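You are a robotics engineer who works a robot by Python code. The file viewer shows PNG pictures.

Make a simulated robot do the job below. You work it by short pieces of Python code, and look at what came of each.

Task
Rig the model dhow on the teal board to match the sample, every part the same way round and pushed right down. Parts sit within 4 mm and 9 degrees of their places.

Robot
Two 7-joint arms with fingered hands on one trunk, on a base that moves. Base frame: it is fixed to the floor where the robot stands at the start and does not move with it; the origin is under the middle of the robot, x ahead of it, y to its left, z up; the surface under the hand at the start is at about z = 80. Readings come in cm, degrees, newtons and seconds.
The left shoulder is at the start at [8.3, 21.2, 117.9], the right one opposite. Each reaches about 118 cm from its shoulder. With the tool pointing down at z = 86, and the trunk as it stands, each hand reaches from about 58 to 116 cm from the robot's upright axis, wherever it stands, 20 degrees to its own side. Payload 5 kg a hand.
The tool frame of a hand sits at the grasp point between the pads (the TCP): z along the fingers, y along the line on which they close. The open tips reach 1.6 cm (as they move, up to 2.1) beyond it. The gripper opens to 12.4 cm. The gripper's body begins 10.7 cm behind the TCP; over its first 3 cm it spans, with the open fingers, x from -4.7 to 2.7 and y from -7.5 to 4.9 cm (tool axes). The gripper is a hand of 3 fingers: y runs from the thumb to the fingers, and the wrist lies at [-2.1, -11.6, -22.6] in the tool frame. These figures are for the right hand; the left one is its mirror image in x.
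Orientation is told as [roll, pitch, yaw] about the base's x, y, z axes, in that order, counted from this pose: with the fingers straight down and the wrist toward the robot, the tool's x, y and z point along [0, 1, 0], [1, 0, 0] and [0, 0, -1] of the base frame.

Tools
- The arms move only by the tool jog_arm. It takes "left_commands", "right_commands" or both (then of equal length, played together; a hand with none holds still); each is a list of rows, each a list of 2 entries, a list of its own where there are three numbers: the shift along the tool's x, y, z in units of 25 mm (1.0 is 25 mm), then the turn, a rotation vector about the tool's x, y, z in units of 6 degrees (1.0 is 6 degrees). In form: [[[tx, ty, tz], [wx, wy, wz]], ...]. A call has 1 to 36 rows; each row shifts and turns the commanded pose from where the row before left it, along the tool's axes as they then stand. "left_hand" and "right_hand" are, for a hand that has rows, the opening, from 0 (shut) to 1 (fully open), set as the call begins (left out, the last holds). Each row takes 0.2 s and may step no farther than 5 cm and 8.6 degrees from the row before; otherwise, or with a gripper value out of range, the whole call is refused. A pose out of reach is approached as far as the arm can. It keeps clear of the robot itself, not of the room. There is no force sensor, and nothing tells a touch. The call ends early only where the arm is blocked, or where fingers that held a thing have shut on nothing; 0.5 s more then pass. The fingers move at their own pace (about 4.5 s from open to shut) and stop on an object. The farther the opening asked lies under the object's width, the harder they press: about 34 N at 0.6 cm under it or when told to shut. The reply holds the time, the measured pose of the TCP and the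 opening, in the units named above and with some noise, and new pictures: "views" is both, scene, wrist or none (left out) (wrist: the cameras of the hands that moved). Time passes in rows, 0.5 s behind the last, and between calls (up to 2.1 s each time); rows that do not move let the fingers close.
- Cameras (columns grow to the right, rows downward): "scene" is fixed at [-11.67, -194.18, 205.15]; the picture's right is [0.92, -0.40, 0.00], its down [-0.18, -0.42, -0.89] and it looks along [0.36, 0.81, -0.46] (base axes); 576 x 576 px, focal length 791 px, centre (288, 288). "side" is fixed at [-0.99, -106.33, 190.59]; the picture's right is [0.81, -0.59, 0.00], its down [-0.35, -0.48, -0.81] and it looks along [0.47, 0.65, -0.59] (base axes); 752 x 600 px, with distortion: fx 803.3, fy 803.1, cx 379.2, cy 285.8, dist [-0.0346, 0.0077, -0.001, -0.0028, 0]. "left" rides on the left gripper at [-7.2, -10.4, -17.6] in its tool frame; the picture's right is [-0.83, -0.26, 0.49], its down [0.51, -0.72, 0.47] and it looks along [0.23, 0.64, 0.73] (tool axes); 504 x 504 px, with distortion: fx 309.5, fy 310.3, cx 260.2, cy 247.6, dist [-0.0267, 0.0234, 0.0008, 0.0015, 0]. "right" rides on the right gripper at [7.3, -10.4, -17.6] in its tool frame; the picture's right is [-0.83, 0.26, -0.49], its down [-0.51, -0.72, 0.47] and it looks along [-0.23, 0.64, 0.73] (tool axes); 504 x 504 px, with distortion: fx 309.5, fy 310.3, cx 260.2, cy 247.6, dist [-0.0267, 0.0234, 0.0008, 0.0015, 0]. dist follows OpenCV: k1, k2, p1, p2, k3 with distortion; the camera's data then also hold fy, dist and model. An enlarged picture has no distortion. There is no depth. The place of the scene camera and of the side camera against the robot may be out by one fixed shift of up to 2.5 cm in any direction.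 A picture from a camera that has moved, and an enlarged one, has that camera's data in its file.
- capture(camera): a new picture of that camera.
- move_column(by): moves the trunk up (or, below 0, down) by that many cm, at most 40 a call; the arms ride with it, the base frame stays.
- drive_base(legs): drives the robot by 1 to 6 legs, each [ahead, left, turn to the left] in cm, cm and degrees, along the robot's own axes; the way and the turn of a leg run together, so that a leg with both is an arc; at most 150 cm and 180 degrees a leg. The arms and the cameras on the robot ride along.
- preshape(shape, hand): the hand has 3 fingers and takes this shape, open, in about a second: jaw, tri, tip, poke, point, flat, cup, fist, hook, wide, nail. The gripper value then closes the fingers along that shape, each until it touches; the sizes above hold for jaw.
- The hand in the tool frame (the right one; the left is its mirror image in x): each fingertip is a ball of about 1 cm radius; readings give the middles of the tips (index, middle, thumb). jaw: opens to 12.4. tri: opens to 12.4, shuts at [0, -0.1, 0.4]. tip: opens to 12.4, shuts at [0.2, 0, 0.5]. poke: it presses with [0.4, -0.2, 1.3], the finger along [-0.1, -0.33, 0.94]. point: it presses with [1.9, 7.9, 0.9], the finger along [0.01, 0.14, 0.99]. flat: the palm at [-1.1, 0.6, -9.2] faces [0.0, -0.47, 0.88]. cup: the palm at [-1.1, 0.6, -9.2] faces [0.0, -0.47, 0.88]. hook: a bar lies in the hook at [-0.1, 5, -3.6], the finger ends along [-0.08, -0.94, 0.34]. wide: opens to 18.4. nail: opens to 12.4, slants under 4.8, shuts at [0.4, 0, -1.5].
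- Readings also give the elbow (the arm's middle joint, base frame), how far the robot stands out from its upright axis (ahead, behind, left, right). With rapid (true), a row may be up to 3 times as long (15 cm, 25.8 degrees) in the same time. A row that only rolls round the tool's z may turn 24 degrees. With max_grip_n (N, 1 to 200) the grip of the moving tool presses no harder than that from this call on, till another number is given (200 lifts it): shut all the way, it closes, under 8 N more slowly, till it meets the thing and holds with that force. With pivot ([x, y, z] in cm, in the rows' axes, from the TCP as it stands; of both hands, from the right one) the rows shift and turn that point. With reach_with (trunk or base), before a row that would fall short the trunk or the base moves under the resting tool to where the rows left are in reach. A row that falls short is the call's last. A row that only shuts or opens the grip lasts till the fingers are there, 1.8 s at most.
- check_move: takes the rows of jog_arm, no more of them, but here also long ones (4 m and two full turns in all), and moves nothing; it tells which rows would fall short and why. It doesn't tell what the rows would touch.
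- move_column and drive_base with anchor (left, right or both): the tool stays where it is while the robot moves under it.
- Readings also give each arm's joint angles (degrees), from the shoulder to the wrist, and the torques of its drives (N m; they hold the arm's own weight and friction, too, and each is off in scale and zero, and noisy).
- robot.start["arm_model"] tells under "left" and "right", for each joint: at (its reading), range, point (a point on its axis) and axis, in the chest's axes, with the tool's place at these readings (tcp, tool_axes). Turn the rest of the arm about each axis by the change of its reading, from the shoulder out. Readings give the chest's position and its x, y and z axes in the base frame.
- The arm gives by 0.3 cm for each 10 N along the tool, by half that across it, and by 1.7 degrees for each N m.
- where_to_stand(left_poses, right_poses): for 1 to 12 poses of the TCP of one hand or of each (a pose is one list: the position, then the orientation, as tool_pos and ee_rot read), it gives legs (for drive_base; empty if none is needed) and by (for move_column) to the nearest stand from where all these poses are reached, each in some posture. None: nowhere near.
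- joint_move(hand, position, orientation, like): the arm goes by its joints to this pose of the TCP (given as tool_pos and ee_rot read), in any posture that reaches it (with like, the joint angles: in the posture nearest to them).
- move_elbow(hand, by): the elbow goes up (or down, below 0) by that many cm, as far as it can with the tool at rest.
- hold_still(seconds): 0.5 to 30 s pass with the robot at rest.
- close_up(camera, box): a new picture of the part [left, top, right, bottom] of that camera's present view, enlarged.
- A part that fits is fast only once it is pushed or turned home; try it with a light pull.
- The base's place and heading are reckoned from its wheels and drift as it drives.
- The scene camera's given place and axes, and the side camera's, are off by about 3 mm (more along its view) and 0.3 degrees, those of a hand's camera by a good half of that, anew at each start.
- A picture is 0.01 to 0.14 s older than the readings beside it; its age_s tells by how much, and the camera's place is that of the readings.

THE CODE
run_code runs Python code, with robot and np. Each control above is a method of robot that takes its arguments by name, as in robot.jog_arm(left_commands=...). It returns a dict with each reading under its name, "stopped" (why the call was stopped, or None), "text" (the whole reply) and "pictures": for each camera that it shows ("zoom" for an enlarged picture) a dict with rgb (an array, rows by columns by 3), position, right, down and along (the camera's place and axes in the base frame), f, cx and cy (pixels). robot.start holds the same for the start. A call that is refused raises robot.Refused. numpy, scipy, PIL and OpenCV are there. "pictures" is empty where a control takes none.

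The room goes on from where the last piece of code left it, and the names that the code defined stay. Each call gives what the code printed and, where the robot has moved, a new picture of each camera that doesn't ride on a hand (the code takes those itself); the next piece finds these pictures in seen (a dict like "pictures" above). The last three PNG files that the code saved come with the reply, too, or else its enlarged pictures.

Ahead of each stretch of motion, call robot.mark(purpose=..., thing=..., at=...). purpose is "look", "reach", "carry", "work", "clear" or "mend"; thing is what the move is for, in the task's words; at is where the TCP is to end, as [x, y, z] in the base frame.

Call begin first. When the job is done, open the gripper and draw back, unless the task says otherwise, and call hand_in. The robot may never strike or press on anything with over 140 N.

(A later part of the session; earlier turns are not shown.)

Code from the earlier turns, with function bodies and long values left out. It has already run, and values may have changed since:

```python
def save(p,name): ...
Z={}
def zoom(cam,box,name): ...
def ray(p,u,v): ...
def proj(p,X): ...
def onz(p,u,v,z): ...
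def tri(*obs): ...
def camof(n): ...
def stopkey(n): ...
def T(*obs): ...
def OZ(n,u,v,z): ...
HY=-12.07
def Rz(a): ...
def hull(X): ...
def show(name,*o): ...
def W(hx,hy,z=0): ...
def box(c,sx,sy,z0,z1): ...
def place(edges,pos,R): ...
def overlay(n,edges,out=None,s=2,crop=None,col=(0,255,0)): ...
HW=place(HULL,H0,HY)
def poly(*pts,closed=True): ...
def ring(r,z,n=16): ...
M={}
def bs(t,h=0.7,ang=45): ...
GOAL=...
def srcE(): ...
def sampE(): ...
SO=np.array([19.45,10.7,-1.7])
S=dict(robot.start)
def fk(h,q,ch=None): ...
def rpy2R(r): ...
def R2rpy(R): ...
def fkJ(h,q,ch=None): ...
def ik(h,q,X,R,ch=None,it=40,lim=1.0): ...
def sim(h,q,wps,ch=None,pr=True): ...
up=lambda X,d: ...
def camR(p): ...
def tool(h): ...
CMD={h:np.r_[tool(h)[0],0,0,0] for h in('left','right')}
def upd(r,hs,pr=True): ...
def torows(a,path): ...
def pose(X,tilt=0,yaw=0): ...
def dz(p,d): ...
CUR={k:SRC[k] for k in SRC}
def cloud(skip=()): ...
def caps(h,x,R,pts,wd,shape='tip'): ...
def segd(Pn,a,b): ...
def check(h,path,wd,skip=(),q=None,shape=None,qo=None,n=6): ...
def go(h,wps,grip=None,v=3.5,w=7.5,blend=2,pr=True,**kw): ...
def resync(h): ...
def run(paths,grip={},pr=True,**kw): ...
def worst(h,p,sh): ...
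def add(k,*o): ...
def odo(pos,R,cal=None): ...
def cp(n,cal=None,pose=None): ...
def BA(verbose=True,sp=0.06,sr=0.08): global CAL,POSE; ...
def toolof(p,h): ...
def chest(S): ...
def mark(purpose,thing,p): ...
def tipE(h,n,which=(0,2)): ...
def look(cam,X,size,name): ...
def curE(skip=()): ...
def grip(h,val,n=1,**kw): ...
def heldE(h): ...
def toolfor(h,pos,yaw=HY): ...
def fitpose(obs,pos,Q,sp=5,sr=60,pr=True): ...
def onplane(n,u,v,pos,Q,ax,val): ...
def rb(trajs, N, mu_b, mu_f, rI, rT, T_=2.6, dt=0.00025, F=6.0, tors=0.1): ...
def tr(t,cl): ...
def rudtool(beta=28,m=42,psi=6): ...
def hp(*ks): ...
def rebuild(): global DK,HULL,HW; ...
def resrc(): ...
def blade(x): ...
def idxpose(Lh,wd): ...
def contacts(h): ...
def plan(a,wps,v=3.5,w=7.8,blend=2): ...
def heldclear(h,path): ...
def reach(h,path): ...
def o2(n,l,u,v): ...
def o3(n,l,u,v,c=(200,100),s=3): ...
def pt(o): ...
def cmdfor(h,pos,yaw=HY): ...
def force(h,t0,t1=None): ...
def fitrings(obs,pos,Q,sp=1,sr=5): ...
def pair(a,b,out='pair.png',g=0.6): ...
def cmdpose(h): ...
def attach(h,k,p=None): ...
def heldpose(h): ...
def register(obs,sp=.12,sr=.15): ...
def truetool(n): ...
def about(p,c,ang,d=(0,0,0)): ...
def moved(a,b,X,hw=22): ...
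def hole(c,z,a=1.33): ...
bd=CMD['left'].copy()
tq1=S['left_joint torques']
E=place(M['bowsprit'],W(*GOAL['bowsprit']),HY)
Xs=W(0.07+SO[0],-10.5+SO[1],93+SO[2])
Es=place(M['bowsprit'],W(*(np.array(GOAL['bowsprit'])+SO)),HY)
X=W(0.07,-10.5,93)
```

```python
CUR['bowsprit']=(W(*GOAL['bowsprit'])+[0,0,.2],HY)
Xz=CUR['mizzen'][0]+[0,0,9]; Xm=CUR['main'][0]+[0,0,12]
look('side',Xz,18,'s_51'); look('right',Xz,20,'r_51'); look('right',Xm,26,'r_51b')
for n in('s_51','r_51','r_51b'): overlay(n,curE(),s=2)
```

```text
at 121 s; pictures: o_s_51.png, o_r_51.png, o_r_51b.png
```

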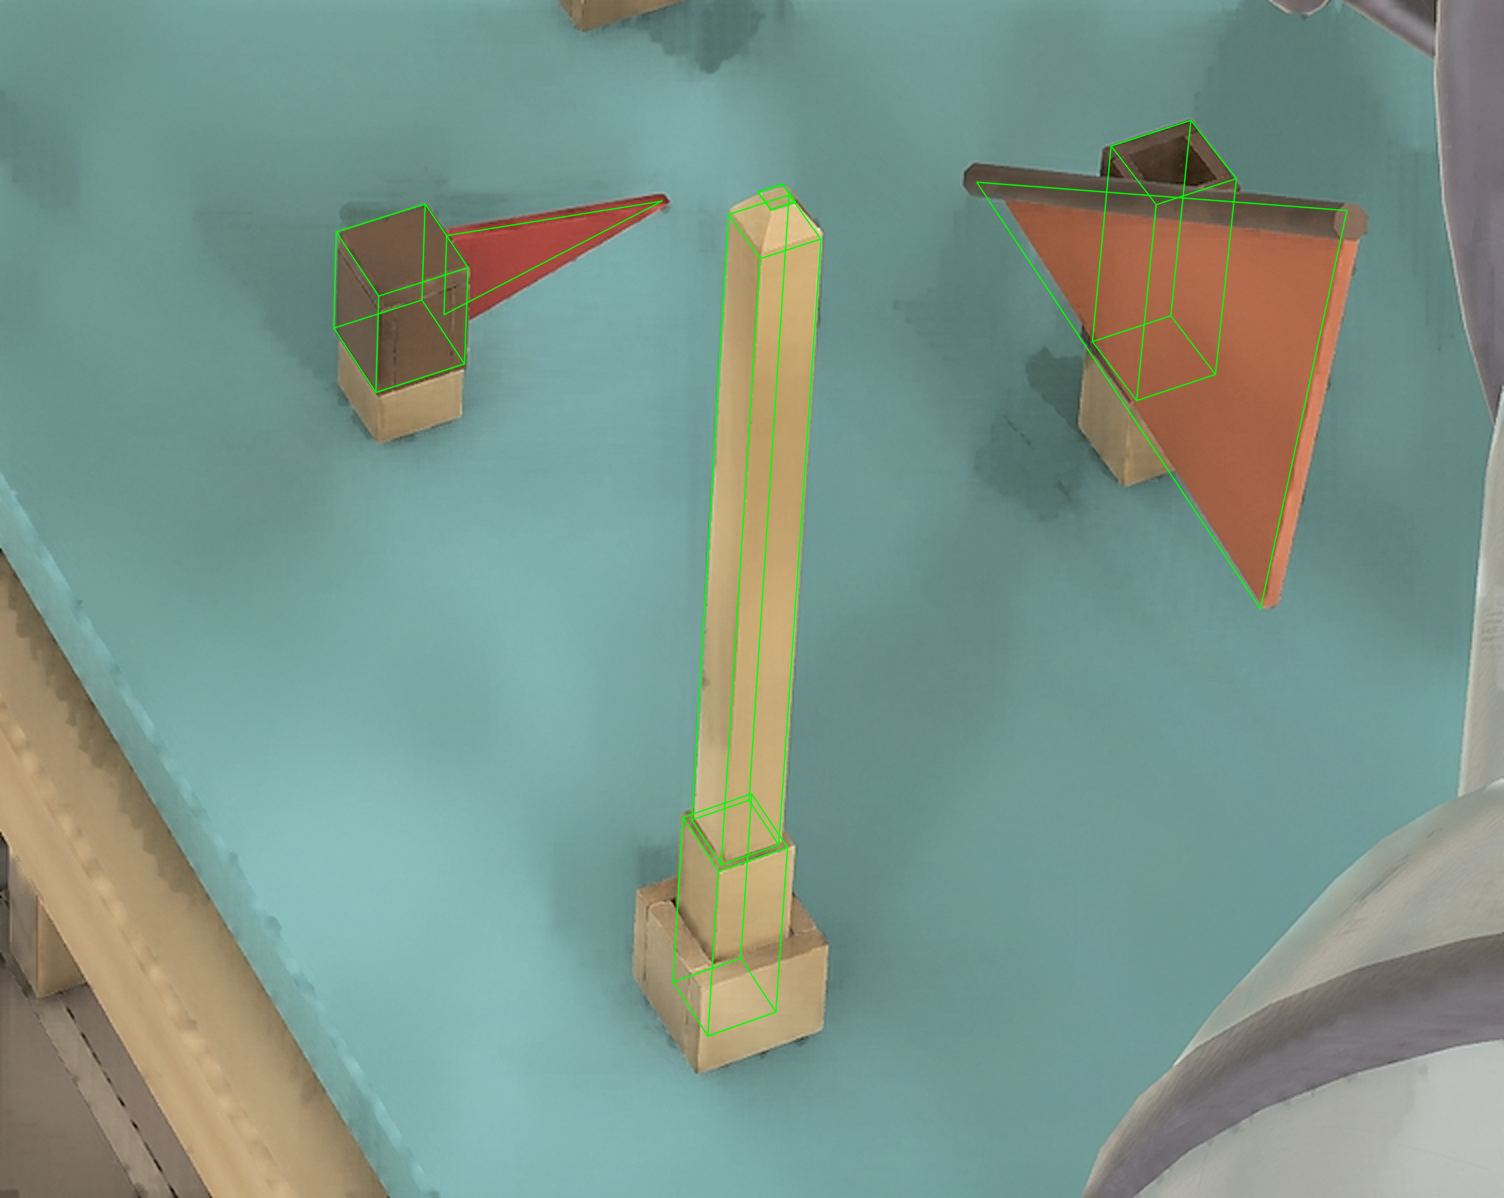

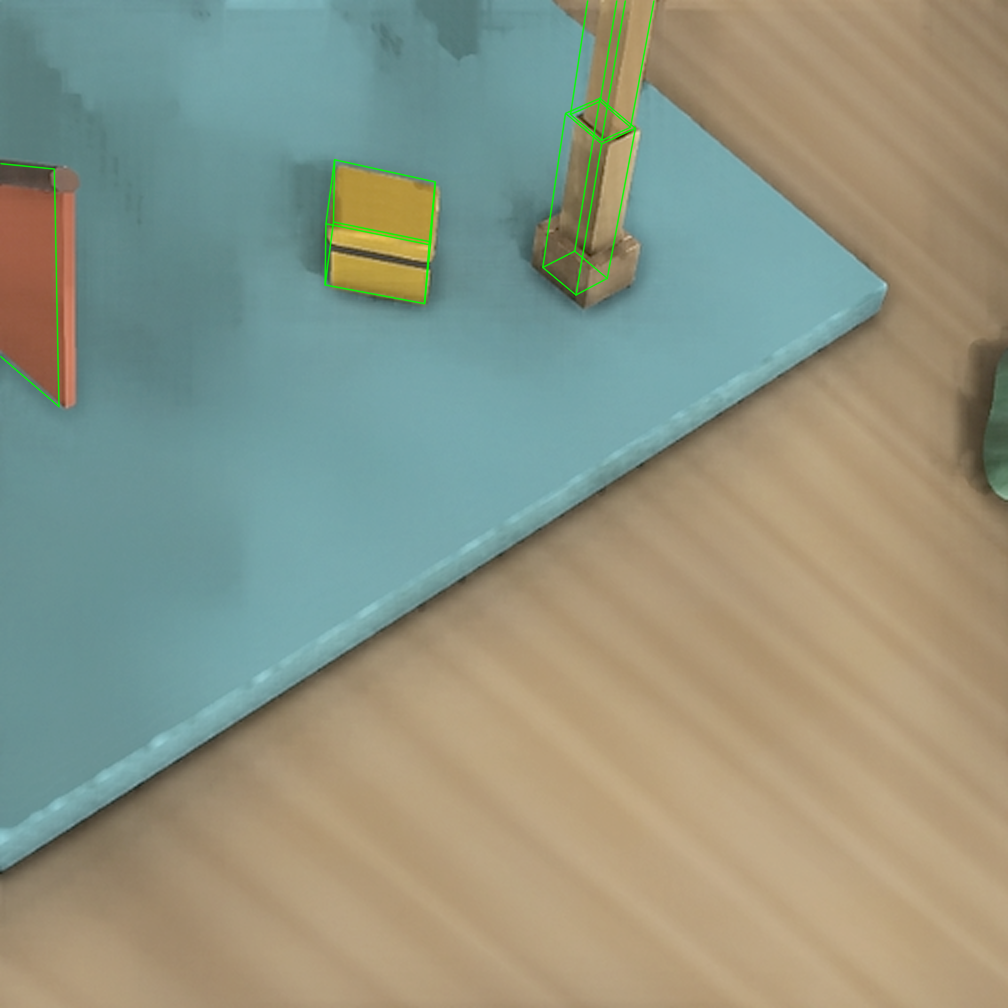

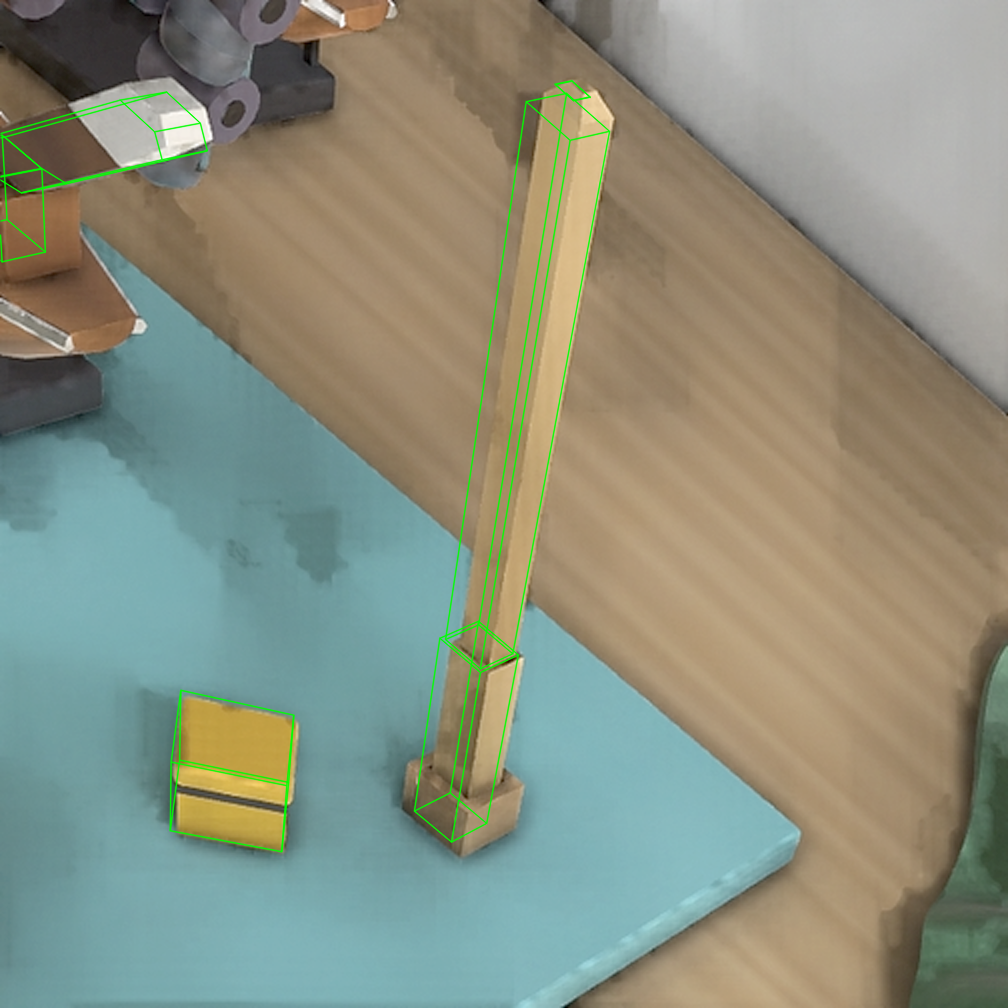

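```python
def mastM(L,fw,fh): return box((0,0),fw,fw,0,fh)+box((0,0),1.0,1.0,fh,L-.55)+poly((-.22,-.22,L),(.22,-.22,L),(.22,.22,L),(-.22,.22,L))
M['main']=mastM(23.4,1.22,7.0)
lp=pose(W(-16,24,106),0,-40)
pl=plan(CMD['left'],[(dz(bd,6),2),pose(W(-9,2,105),0,-22),lp]); ql=check('left',pl,4.5)
Rm=rpy2R([90,0,-12])
def mastgrip(base,h,roll=90): return pose(np.array(base)+[0,0,h]-rpy2R([roll,0,-12])@[0,-.05,.35],roll,-12)
def back(p,d): q=p.copy(); q[:3]-=rpy2R(p[3:])[:,2]*d; return q
zg=mastgrip(CUR['mizzen'][0],12.0); zd=mastgrip(W(*GOAL['mizzen']),12.0)
pr_=plan(CMD['right'],[back(zg,9),(back(zg,3),2)]); q=check('right',pr_,6,qo=ql); reach('right',pr_)
q=check('right',plan(back(zg,3),[zg],1),4,q=q,qo=ql)
p=plan(zg,[dz(zg,5),mastgrip(W(-22,-14,94),12),mastgrip(W(-7,7,96),12),dz(zd,4.3),zd]); q=check('right',p,1,skip=['mizzen'],q=q,qo=ql)
mg=mastgrip(CUR['main'][0],14); md=mastgrip(W(*GOAL['main']),14)
c0=CUR['mizzen']; CUR['mizzen']=(W(*GOAL['mizzen']),HY)
p=plan(zd,[back(zd,4),pose(W(-9,-6,106),90,-12),pose(W(-9,-28,102),90,-12),back(mg,7),mg]); q=check('right',p,4,q=q,qo=ql)
p=plan(mg,[dz(mg,5),mastgrip(W(-4,-20,96),14),mastgrip(W(-4,-10,97),14),dz(md,4.6),md]); q=check('right',p,1,skip=['main'],q=q,qo=ql)
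CUR['mizzen']=c0
```

```text
rows 17 ikerr 0.02 q [134  62 -95  84 107 -61 -20] elb [ 33.  34. 123.] [('hull', (1.5, 'thumb', 0)), ('bowsprit', (1.6, 'thumb', 0)), ('wall', (5.9, 'elbow', 16)), ('main', (10.4, 'palm', 0)), ('table', (10.6, 'idx', 0)), ('red', (11.3, 'thumb', 0))]
rows 17 ikerr 0.01 q [ 26  34  -8 128  66 -25  61] elb [  8. -75.  78.] [('mizzen', (3.2, 'thumb', 16)), ('table', (3.6, 'wrist', 13)), ('red', (6.8, 'idx', 16)), ('pennant', (16.6, 'mid', 16)), ('crate', (17.9, 'mid', 16)), ('main', (21.0, 'mid0', 16))]
every row is in reach
rows 5 ikerr 0.02 q [ 28  29 -10 128  60 -28  64] elb [  9. -72.  76.] [('mizzen', (1.5, 'thumb', 4)), ('table', (3.6, 'wrist', 0)), ('red', (6.6, 'idx', 4)), ('pennant', (13.8, 'mid', 4)), ('crate', (17.6, 'mid0', 4)), ('main', (20.7, 'idx0', 4))]
rows 19 ikerr 0.02 q [ 75  -4 -28  73  43 -25  67] elb [ 43. -44.  85.] [('red', (-1.8, 'fore', 18)), ('table', (0.3, 'fore0', 18)), ('pennant', (4.1, 'fore', 18)), ('hull', (4.4, 'palm', 18)), ('bowsprit', (5.1, 'wrist', 18)), ('barrel', (6.0, 'palm', 18))]
rows 20 ikerr 0.02 q [ 59  26 -16  90  87 -33  40] elb [ 31. -69.  81.] [('table', (-3.5, 'fore', 19)), ('red', (-2.5, 'fore', 1)), ('mizzen', (1.5, 'thumb', 0)), ('main', (1.5, 'thumb', 19)), ('bowsprit', (4.1, 'palm', 4)), ('hull', (4.4, 'palm', 0))]
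rows 15 ikerr 0.02 q [ 72   9 -29  86  49 -29  72] elb [ 41. -55.  84.] [('table', (-3.1, 'fore0', 0)), ('red', (0.4, 'fore', 14)), ('bowsprit', (2.6, 'palm', 14)), ('hull', (7.6, 'palm', 14)), ('barrel', (9.2, 'mid', 14)), ('mizzen', (10.3, 'mid', 14))]
at 121 s; pictures: scene, side
```

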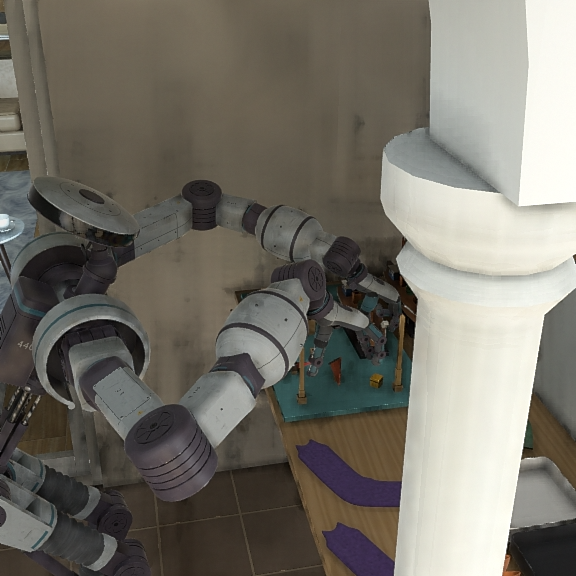

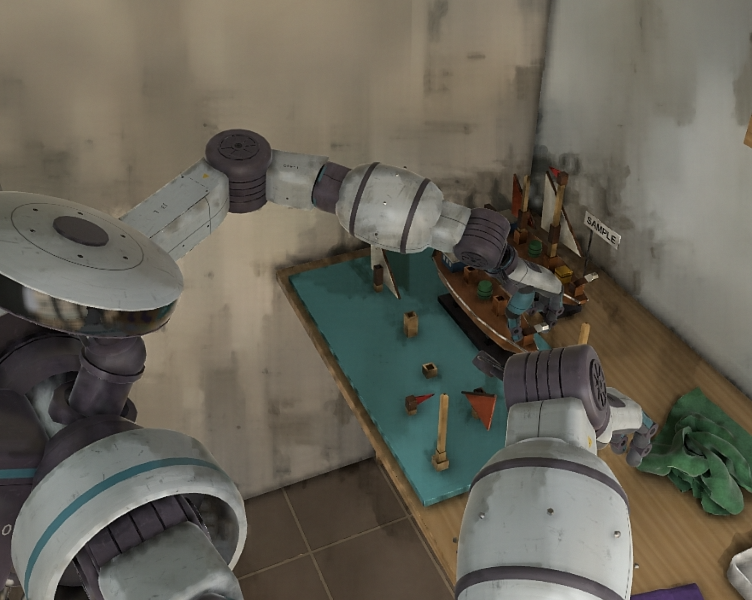

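```python
def simM(roll,hz,hm,shape):
    print('--- roll',roll,hz,hm,shape)
    g=lambda b,h: mastgrip(b,h,roll)
    zg=g(CUR['mizzen'][0],hz); zd=g(W(*GOAL['mizzen']),hz)
    pr_=plan(CMD['right'],[back(zg,9),zg]); q=check('right',pr_,5,qo=ql,shape=shape,n=4)
    p=plan(zg,[dz(zg,5),g(W(-22,-14,94),hz),g(W(-7,7,96),hz),dz(zd,4.3),zd]); q=check('right',p,1,skip=['mizzen'],q=q,qo=ql,shape=shape,n=4)
    mg=g(CUR['main'][0],hm); md=g(W(*GOAL['main']),hm)
    c0=CUR['mizzen']; CUR['mizzen']=(W(*GOAL['mizzen']),HY)
    p=plan(zd,[back(zd,4),pose(W(-9,-6,104),roll,-12),pose(W(-9,-28,102),roll,-12),back(mg,7),mg]); q=check('right',p,4,q=q,qo=ql,shape=shape,n=5)
    p=plan(mg,[dz(mg,5),g(W(-4,-20,96),hm),g(W(-4,-10,97),hm),dz(md,4.6),md]); q=check('right',p,1,skip=['main'],q=q,qo=ql,shape=shape,n=4)
    CUR['mizzen']=c0
for a in[(35,9,12,'tip'),(50,9,12,'tip'),(65,10,13,'tip'),(82,14,18,'jaw')]: simM(*a)
```

```text
--- roll 35 9 12 tip
rows 14 ikerr 0.02 q [-34 129  47 136  25 -47 141] elb [ 38. -84. 129.] [('mizzen', (1.6, 'mid', 13)), ('red', (5.4, 'idx0', 13)), ('table', (7.8, 'thumb', 13)), ('pennant', (13.1, 'idx', 13))]
rows 19 ikerr 21.52 q [-65 146  97  93  46 -48 102] elb [ 49. -73. 118.] [('hull', (4.7, 'thumb', 18)), ('cabin', (5.7, 'idx', 18)), ('red', (6.2, 'idx0', 0)), ('barrel', (6.4, 'thumb', 18))]
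rows 20 ikerr 20.94 q [-65 132  91  96  60 -43  84] elb [ 42. -82. 114.] [('mizzen', (1.5, 'thumb', 0)), ('main', (1.5, 'thumb', 19)), ('hull', (5.7, 'thumb', 0)), ('cabin', (6.6, 'idx', 0)), ('bowsprit', (6.8, 'idx', 9))]
rows 15 ikerr 10.09 q [-55 146  84  92  57 -45 102] elb [ 49. -73. 116.] [('hull', (7.4, 'thumb', 14)), ('bowsprit', (7.8, 'idx', 2)), ('barrel', (8.9, 'idx', 14)), ('crate', (9.5, 'thumb', 0))]
--- roll 50 9 12 tip
rows 14 ikerr 0.02 q [-46 121  53 135   7 -39 152] elb [ 34. -89. 122.] [('mizzen', (2.0, 'thumb', 12)), ('red', (5.8, 'idx0', 13)), ('table', (7.8, 'thumb', 13)), ('pennant', (13.2, 'idx', 13))]
rows 19 ikerr 18.02 q [-65 146  99  96  39 -35 111] elb [ 49. -73. 114.] [('hull', (4.7, 'thumb', 18)), ('cabin', (5.8, 'thumb', 18)), ('barrel', (6.0, 'mid', 18)), ('red', (6.5, 'idx0', 0))]
rows 20 ikerr 16.29 q [-57 129  75  96  58 -20  99] elb [ 41. -84. 118.] [('mizzen', (1.5, 'thumb', 0)), ('main', (1.5, 'thumb', 19)), ('hull', (5.5, 'thumb', 0)), ('barrel', (6.4, 'mid', 0)), ('cabin', (6.7, 'idx', 0))]
rows 15 ikerr 6.61 q [-65 146  95  92  50 -39 105] elb [ 49. -73. 118.] [('hull', (7.4, 'thumb', 14)), ('bowsprit', (7.9, 'idx', 2)), ('barrel', (8.9, 'thumb', 14)), ('crate', (9.5, 'thumb', 0))]
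--- roll 65 10 13 tip
rows 14 ikerr 0.02 q [-60 115  63 133 -15 -32 170] elb [ 31. -91. 116.] [('mizzen', (2.0, 'thumb', 13)), ('red', (6.1, 'idx', 13)), ('table', (8.8, 'thumb', 13)), ('pennant', (13.7, 'idx', 13))]
rows 19 ikerr 14.74 q [-65 146  87  96  23 -24 141] elb [ 49. -73. 113.] [('hull', (5.7, 'thumb', 18)), ('barrel', (5.9, 'mid', 18)), ('red', (6.6, 'mid', 3)), ('cabin', (6.7, 'thumb', 18))]
rows 20 ikerr 13.99 q [-64 127  79  95  42  -6 119] elb [ 39. -85. 114.] [('mizzen', (1.5, 'thumb', 0)), ('main', (1.5, 'thumb', 18)), ('barrel', (6.2, 'mid', 0)), ('bowsprit', (6.2, 'mid', 8)), ('hull', (6.3, 'thumb', 0))]
rows 15 ikerr 7.80 q [-65 146  90  92  34 -25 129] elb [ 49. -73. 113.] [('bowsprit', (7.2, 'palm', 14)), ('hull', (8.4, 'thumb', 14)), ('barrel', (9.8, 'thumb', 14)), ('mizzen', (10.2, 'idx', 14))]
--- roll 82 14 18 jaw
rows 16 ikerr 0.02 q [ 34  38 -14 132  47 -33  81] elb [ 13. -78.  80.] [('mizzen', (2.0, 'thumb', 15)), ('table', (5.6, 'fore', 15)), ('red', (6.3, 'mid', 15)), ('pennant', (15.1, 'mid', 15))]
rows 19 ikerr 0.01 q [ 80   0 -34  76  35 -32  79] elb [ 46. -47.  89.] [('red', (-0.8, 'fore', 18)), ('table', (0.2, 'elbow', 13)), ('bowsprit', (7.2, 'wrist', 18)), ('hull', (8.1, 'palm', 18))]
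rows 20 ikerr 0.02 q [ 67  36 -27  94  78 -31  57] elb [ 33. -76.  88.] [('red', (-1.2, 'fore', 1)), ('table', (-0.2, 'elbow', 2)), ('mizzen', (1.5, 'thumb', 0)), ('main', (1.5, 'thumb', 19)), ('bowsprit', (4.8, 'palm', 5))]
rows 15 ikerr 0.01 q [ 80  15 -36  88  43 -36  84] elb [ 45. -59.  89.] [('table', (0.6, 'elbow', 14)), ('red', (4.2, 'fore', 14)), ('bowsprit', (8.3, 'palm', 14)), ('mizzen', (10.3, 'idx', 14))]
at 121 s; pictures: none, as the robot has not moved
```

```python
roll,hz,hm=45,9,12
g=lambda b,h: mastgrip(b,h,roll)
zg=g(CUR['mizzen'][0],hz); zd=g(W(*GOAL['mizzen']),hz); pre=back(zg,10)
for q0 in([30,40,0,130,70,-50,70],[35,55,-10,130,60,-50,90],[50,65,-30,130,50,-50,100],[70,70,-50,130,40,-50,110]):
    q,e,pts=ik('right',np.array(q0,float),pre[:3],rpy2R(pre[3:])); q,e,pts=ik('right',q,pre[:3],rpy2R(pre[3:])); print('=====',np.round(q),e,pts[3])
    q=check('right',plan(pre,[zg],2),4,q=q,qo=ql,shape='tip',n=3)
    p=plan(zg,[dz(zg,5),g(W(-22,-14,94),hz),g(W(-7,7,96),hz),dz(zd,4.3),zd]); q=check('right',p,1,skip=['mizzen'],q=q,qo=ql,shape='tip',n=4)
    mg=g(CUR['main'][0],hm); md=g(W(*GOAL['main']),hm)
    c0=CUR['mizzen']; CUR['mizzen']=(W(*GOAL['mizzen']),HY)
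    p=plan(zd,[back(zd,4),pose(W(-9,-6,104),roll,-12),pose(W(-9,-28,102),roll,-12),back(mg,7),mg]); q=check('right',p,4,q=q,qo=ql,shape='tip',n=5)
    p=plan(mg,[dz(mg,5),g(W(-4,-20,96),hm),g(W(-4,-10,97),hm),dz(md,4.6),md]); q=check('right',p,1,skip=['main'],q=q,qo=ql,shape='tip',n=4)
    CUR['mizzen']=c0
```

```text
===== [ 50.  48. -14. 139.  49. -73.  78.] 0.004828694295724697 [ 21.67 -83.97  88.09]
rows 7 ikerr 0.01 q [ 49  39 -24 136  35 -71  79] elb [ 23. -78.  83.] [('mizzen', (1.5, 'thumb', 5)), ('red', (5.8, 'idx0', 6)), ('table', (7.5, 'fore', 6))]
rows 19 ikerr 0.01 q [ 91  -1 -42  71  27 -63  74] elb [ 50. -46.  96.] [('table', (0.2, 'elbow', 7)), ('red', (4.5, 'fore', 18)), ('hull', (4.7, 'thumb', 18)), ('cabin', (5.8, 'idx', 18))]
rows 20 ikerr 0.01 q [ 73  30 -26  96  48 -64  57] elb [ 38. -72.  89.] [('table', (1.4, 'elbow', 8)), ('mizzen', (1.5, 'thumb', 0)), ('main', (1.5, 'thumb', 19)), ('red', (4.7, 'fore', 0)), ('hull', (5.6, 'thumb', 0))]
rows 15 ikerr 0.01 q [ 88  10 -38  85  33 -69  71] elb [ 49. -55.  94.] [('table', (2.4, 'elbow', 0)), ('red', (7.0, 'fore', 14)), ('hull', (7.4, 'thumb', 14)), ('bowsprit', (7.8, 'idx', 2))]
===== [ 54.  56. -21. 139.  49. -66.  85.] 0.005377318358532133 [ 21.69 -88.    93.59]
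rows 7 ikerr 0.01 q [ 54  45 -31 136  35 -67  85] elb [ 24. -82.  87.] [('mizzen', (1.5, 'thumb', 5)), ('red', (5.8, 'idx0', 6)), ('table', (7.8, 'thumb', 6))]
rows 19 ikerr 0.01 q [ 93   1 -47  71  30 -61  77] elb [ 51. -48.  98.] [('table', (1.7, 'elbow', 7)), ('red', (4.7, 'fore', 18)), ('hull', (4.7, 'thumb', 18)), ('cabin', (5.8, 'idx', 18))]
rows 20 ikerr 0.01 q [ 76  35 -32  96  51 -60  61] elb [ 38. -75.  91.] [('mizzen', (1.5, 'thumb', 0)), ('main', (1.5, 'thumb', 19)), ('table', (3.4, 'elbow', 8)), ('red', (5.0, 'fore', 0)), ('hull', (5.6, 'thumb', 0))]
rows 15 ikerr 0.01 q [ 91  13 -43  85  36 -67  75] elb [ 50. -58.  96.] [('table', (3.9, 'elbow', 0)), ('hull', (7.4, 'thumb', 14)), ('bowsprit', (7.8, 'idx', 2)), ('red', (7.9, 'fore', 14))]
===== [ 62.  63. -31. 139.  48. -59.  91.] 0.0003494838274056182 [ 21.97 -91.11  99.67]
rows 7 ikerr 0.01 q [ 60  51 -39 136  34 -63  93] elb [ 25. -85.  92.] [('mizzen', (1.5, 'thumb', 5)), ('red', (5.8, 'idx0', 6)), ('table', (7.8, 'thumb', 6))]
rows 19 ikerr 0.01 q [ 96   4 -52  71  33 -59  81] elb [ 52. -50. 100.] [('table', (4.5, 'elbow', 6)), ('hull', (4.7, 'thumb', 18)), ('red', (5.2, 'fore', 18)), ('cabin', (5.8, 'idx', 18))]
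rows 20 ikerr 0.01 q [ 80  39 -40  96  53 -56  65] elb [ 38. -78.  94.] [('mizzen', (1.5, 'thumb', 0)), ('main', (1.5, 'thumb', 19)), ('red', (5.5, 'fore', 0)), ('hull', (5.6, 'thumb', 0)), ('table', (6.2, 'elbow', 19))]
rows 15 ikerr 0.01 q [ 94  16 -49  85  39 -64  79] elb [ 50. -60.  99.] [('table', (6.3, 'elbow', 0)), ('hull', (7.4, 'thumb', 14)), ('bowsprit', (7.8, 'idx', 2)), ('barrel', (8.9, 'thumb', 14))]
===== [ 77.  70. -50. 139.  47. -52.  99.] 0.000170605939849387 [ 22.53 -93.29 106.58]
rows 7 ikerr 0.01 q [ 73  58 -55 136  32 -57 103] elb [ 28. -88.  99.] [('mizzen', (1.5, 'thumb', 5)), ('red', (5.8, 'idx0', 6)), ('table', (7.8, 'thumb', 6))]
rows 19 ikerr 0.01 q [101   7 -62  71  38 -55  87] elb [ 53. -52. 103.] [('hull', (4.7, 'thumb', 18)), ('cabin', (5.8, 'idx', 18)), ('barrel', (6.3, 'mid', 18)), ('red', (6.4, 'idx0', 0))]
rows 20 ikerr 0.01 q [ 88  45 -53  96  57 -48  72] elb [ 39. -81. 100.] [('mizzen', (1.5, 'thumb', 0)), ('main', (1.5, 'thumb', 19)), ('hull', (5.6, 'thumb', 0)), ('cabin', (6.7, 'idx', 0)), ('barrel', (6.8, 'mid', 0))]
rows 15 ikerr 0.01 q [100  20 -59  85  44 -59  86] elb [ 51. -63. 103.] [('hull', (7.4, 'thumb', 14)), ('bowsprit', (7.8, 'idx', 2)), ('barrel', (8.9, 'thumb', 14)), ('crate', (9.5, 'thumb', 0))]
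at 121 s; pictures: none, as the robot has not moved
```

```python
for X,y in[((-15,18,108),-45),((-13,20,106),-30),((-12,19,106),-40)]:
    lp=pose(W(*X),0,y)
    pl=plan(CMD['left'],[(dz(bd,6),2),pose(W(-7,0,104),0,-20),lp]); ql=check('left',pl,4.5); print('elbow hy',hull(fk('left',ql)[2][3]))
pre=back(zg,12)
qr,e,pts=ik('right',[77,70,-50,139,47,-52,99],pre[:3],rpy2R(pre[3:])); print(qr,pts[3],pre)
for t in np.linspace(0,1,9):
    x,R,pts=fk('right',(1-t)*np.array(S['right_joint angles'])+t*qr); print(hull(x),R2rpy(R),pts[3])
```

```text
rows 15 ikerr 0.02 q [135  59 -94  86 108 -63 -19] elb [ 35.  32. 124.] [('hull', (1.5, 'thumb', 0)), ('bowsprit', (1.6, 'thumb', 0)), ('wall', (7.0, 'elbow', 14)), ('main', (10.4, 'palm', 0)), ('table', (10.6, 'idx', 0)), ('barrel', (11.1, 'idx', 7))]
elbow hy [-66.6   34.52 124.13]
rows 15 ikerr 0.01 q [136  59 -98  87  98 -58  -2] elb [ 35.  32. 124.] [('hull', (1.5, 'thumb', 0)), ('bowsprit', (1.6, 'thumb', 0)), ('wall', (7.0, 'elbow', 14)), ('main', (10.4, 'palm', 0)), ('barrel', (10.7, 'idx', 8)), ('table', (10.7, 'idx', 0))]
elbow hy [-66.58  34.48 124.36]
rows 15 ikerr 0.02 q [133  56 -95  83 105 -60 -16] elb [ 37.  31. 124.] [('hull', (1.5, 'thumb', 0)), ('bowsprit', (1.6, 'thumb', 0)), ('wall', (7.8, 'elbow', 14)), ('main', (10.4, 'palm', 0)), ('table', (10.6, 'idx', 0)), ('barrel', (10.7, 'idx', 8))]
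elbow hy [-64.67  33.72 123.75]
[ 77.9   72.99 -48.77 139.02  49.88 -51.02  98.18] [ 21.27 -94.09 108.27] [ 60.58 -42.87  99.58  45.     0.   -12.  ]
[-24.77 -58.7  114.62] [ 0.03 -0.09 -0.13] [ 10.75 -96.19 126.65]
[-23.83 -58.22 111.73] [ 5.38 -1.69 -5.01] [ 10.41 -96.65 123.77]
[-23.04 -56.83 108.97] [11.04 -2.68 -8.98] [ 10.6  -96.91 120.89]
[-22.46 -54.55 106.44] [ 16.88  -3.12 -11.98] [ 11.31 -96.95 118.09]
[-22.17 -51.44 104.25] [ 22.77  -3.09 -14.  ] [ 12.51 -96.78 115.46]
[-22.26 -47.61 102.46] [ 28.62  -2.68 -14.99] [ 14.16 -96.4  113.09]
[-22.84 -43.23 101.1 ] [ 34.33  -1.98 -14.97] [ 16.21 -95.82 111.07]
[-23.99 -38.49 100.17] [ 39.82  -1.07 -13.96] [ 18.61 -95.04 109.44]
[-25.78 -33.61  99.58] [ 45.  -0. -12.] [ 21.27 -94.09 108.27]
at 121 s; pictures: none, as the robot has not moved
```

```python
mark('clear','bowsprit',lp)
run({'left':pl})
X=W(0.07,-10.5,93)
look('right',X,10,'r_52'); look('side',X,10,'s_52'); overlay('s_52',[],s=4,crop=(250,170,550,430)); overlay('r_52',[],s=2)
Z['l_52']=Z['l_now']; overlay('l_52',HW,s=2)
```

```text
left stopped None t 124.3 cmd [ 85.06   5.69 106.     0.     0.   -40.  ] 
  cam-tool [ 85.16   5.61 106.09] [ -0.12  -0.35 -39.63] read [85.17, 5.99, 106.08] [-0.2, -0.2, -39.9] 
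  w 4.72 tips [[-0.1, 3.29, 0.4], [1.17, -0.51, -5.71], [-0.05, -3.37, 0.28]] 
  q [133.5, 56.4, -95.0, 82.8, 105.2, -59.8, -15.2] tq [38.13, -5.17, 19.55, -2.58, 0.5, 1.3, -0.15] elbow [36.99, 31.69, 123.37] hy 34.4 chest [5.96, -27.29, 118.84]
at 124 s; pictures: scene, side, o_s_52.png, o_r_52.png, o_l_52.png
```

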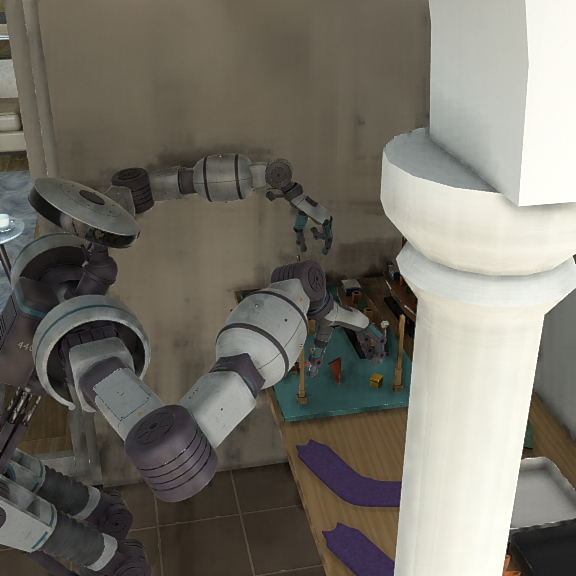

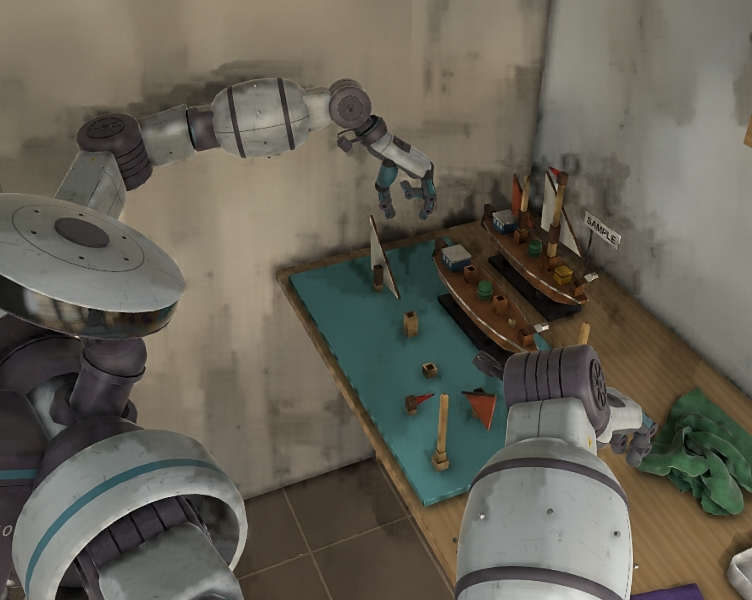

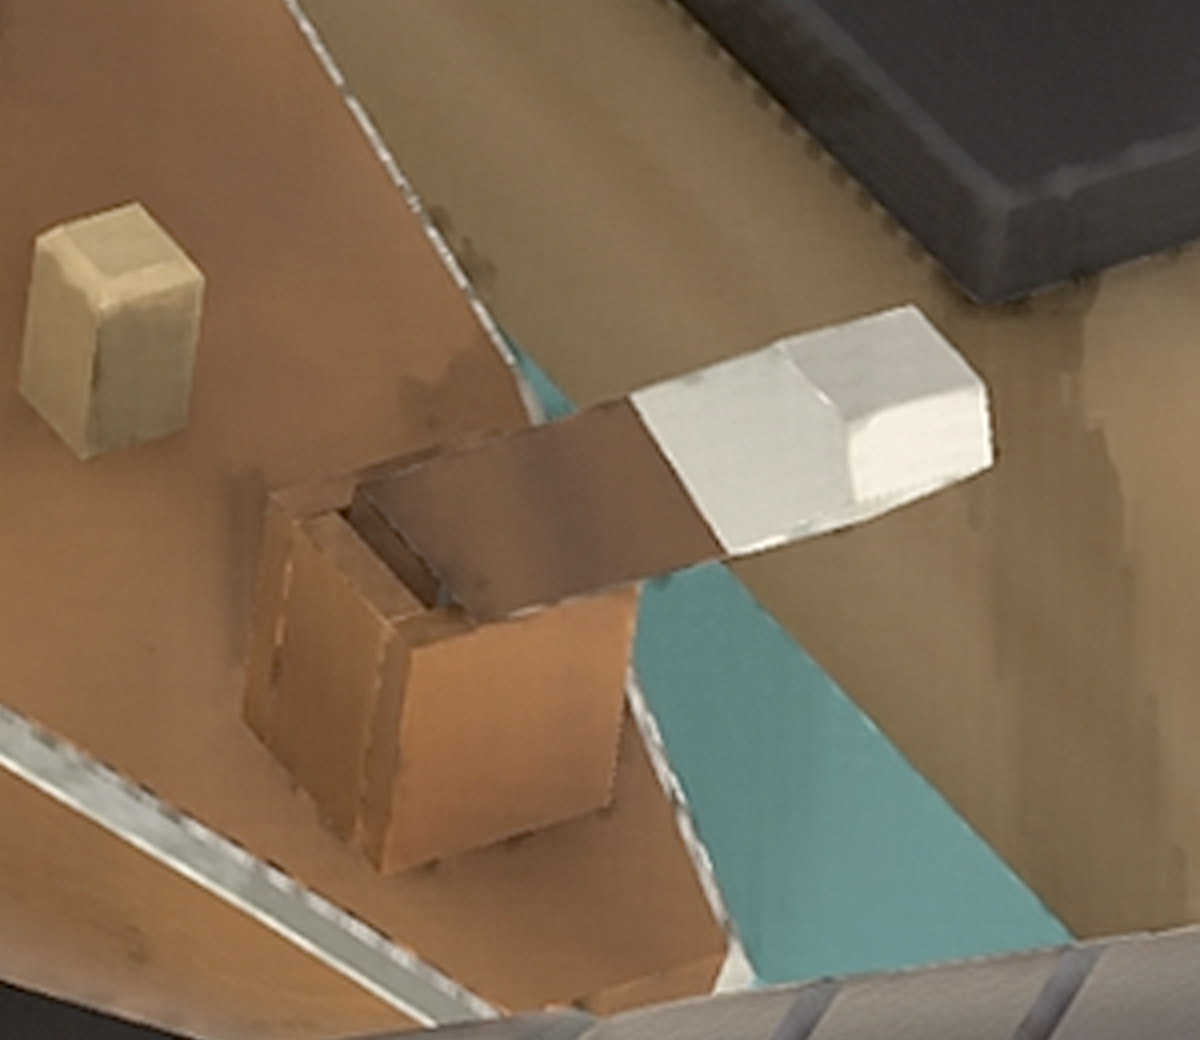

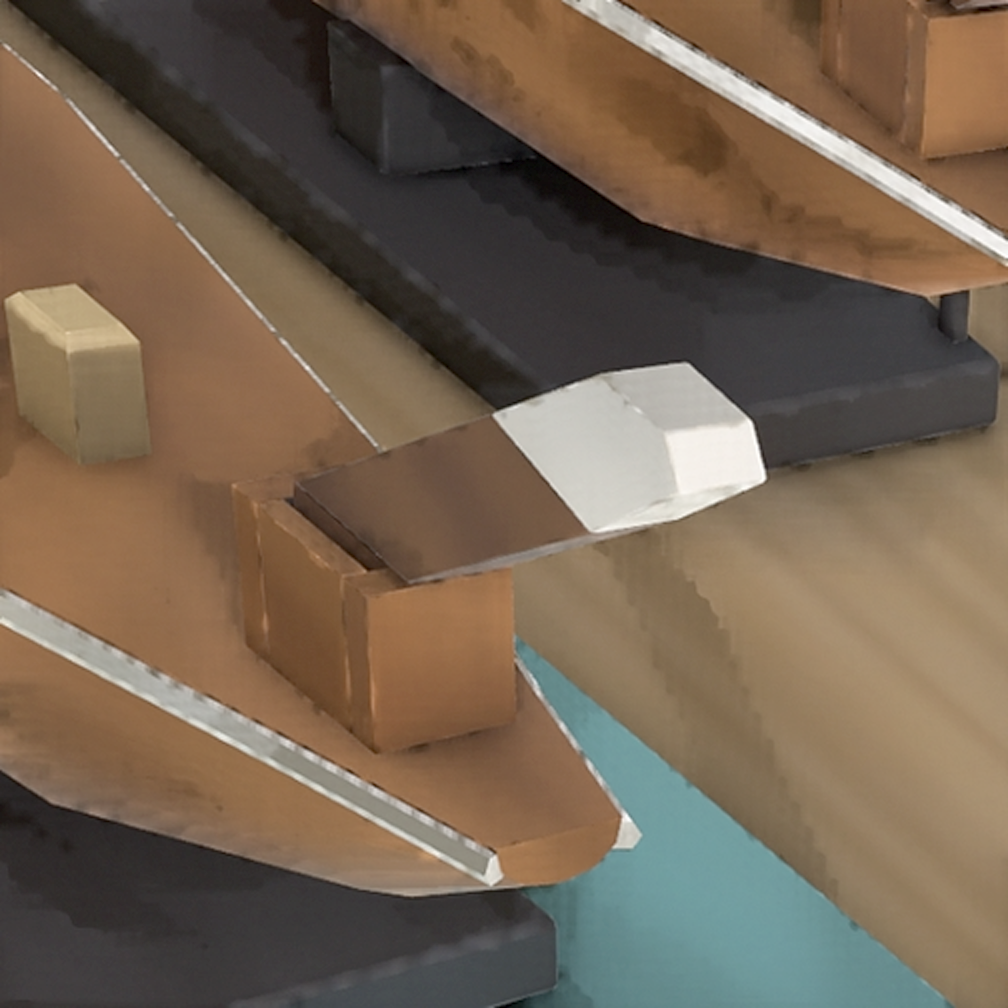

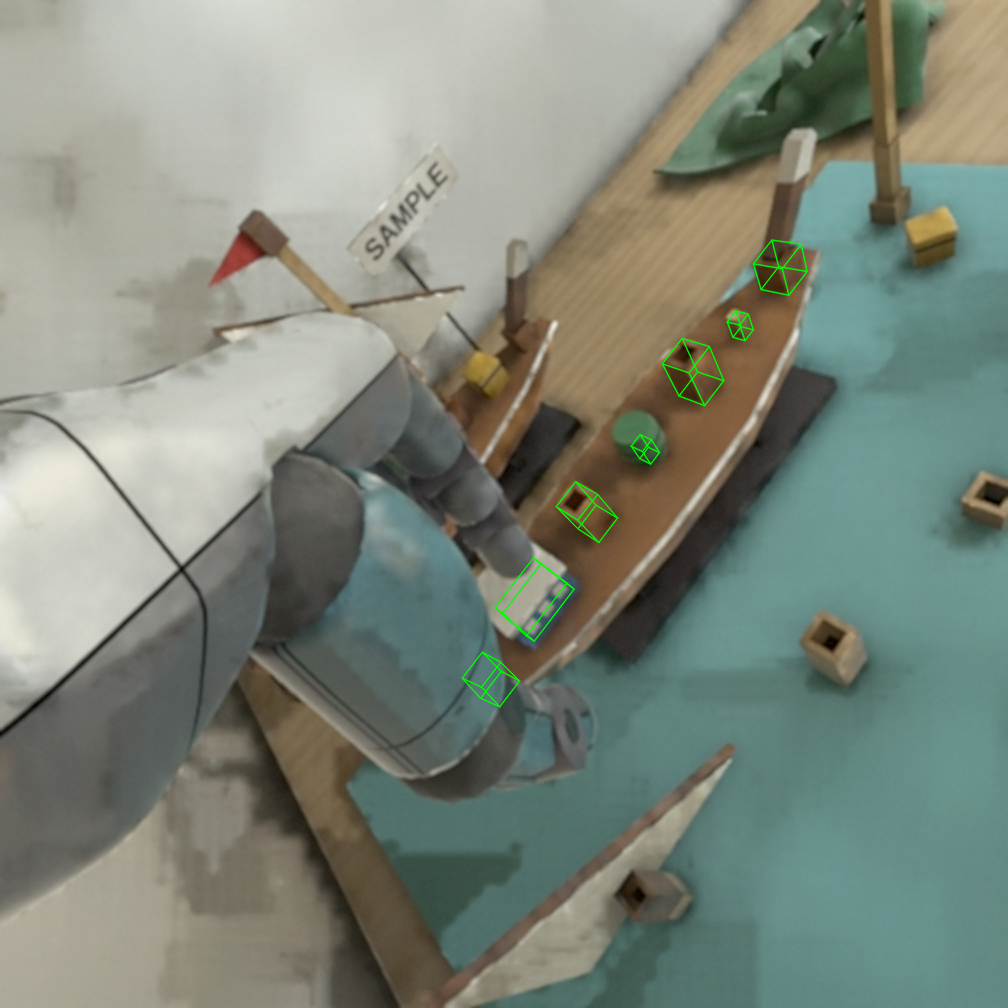

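```python
mark('reach','mizzen mast',zg)
r=robot.preshape(shape='tip',hand='right'); upd(r,['right'],False)
r=robot.joint_move(hand='right',position=[float(a) for a in pre[:3]],orientation=[float(a) for a in pre[3:]],like=[float(a) for a in qr])
CMD['right']=pre.copy(); upd(r,['right'])
Z['r_53']=Z['r_now']; overlay('r_53',curE()+HW,s=2)
look('right',Xz,22,'r_53b'); overlay('r_53b',curE()+tipE('right','r_53b'),s=2)
```

```text
right stopped None t 128.3 cmd [ 60.58 -42.87  99.58  45.     0.   -12.  ] 
  cam-tool [ 60.75 -43.42  99.47] [ 44.79  -0.06 -11.77] read [60.65, -42.83, 99.55] [44.8, -0.1, -12.1] 
  w 11.64 tips [[-0.06, 7.07, 0.3], [-1.29, -0.4, -5.71], [0.03, -7.2, 0.22]] 
  q [-15.2, 110.5, 35.0, 138.6, 34.7, -31.4, 127.8] tq [23.89, 13.05, 15.41, 0.03, -1.04, 0.48, 0.44] elbow [22.75, -92.65, 128.53] hy -90.2 chest [6.06, -27.25, 118.91]
at 130 s; pictures: scene, side, o_r_53.png, r_53b.png, o_r_53b.png
```

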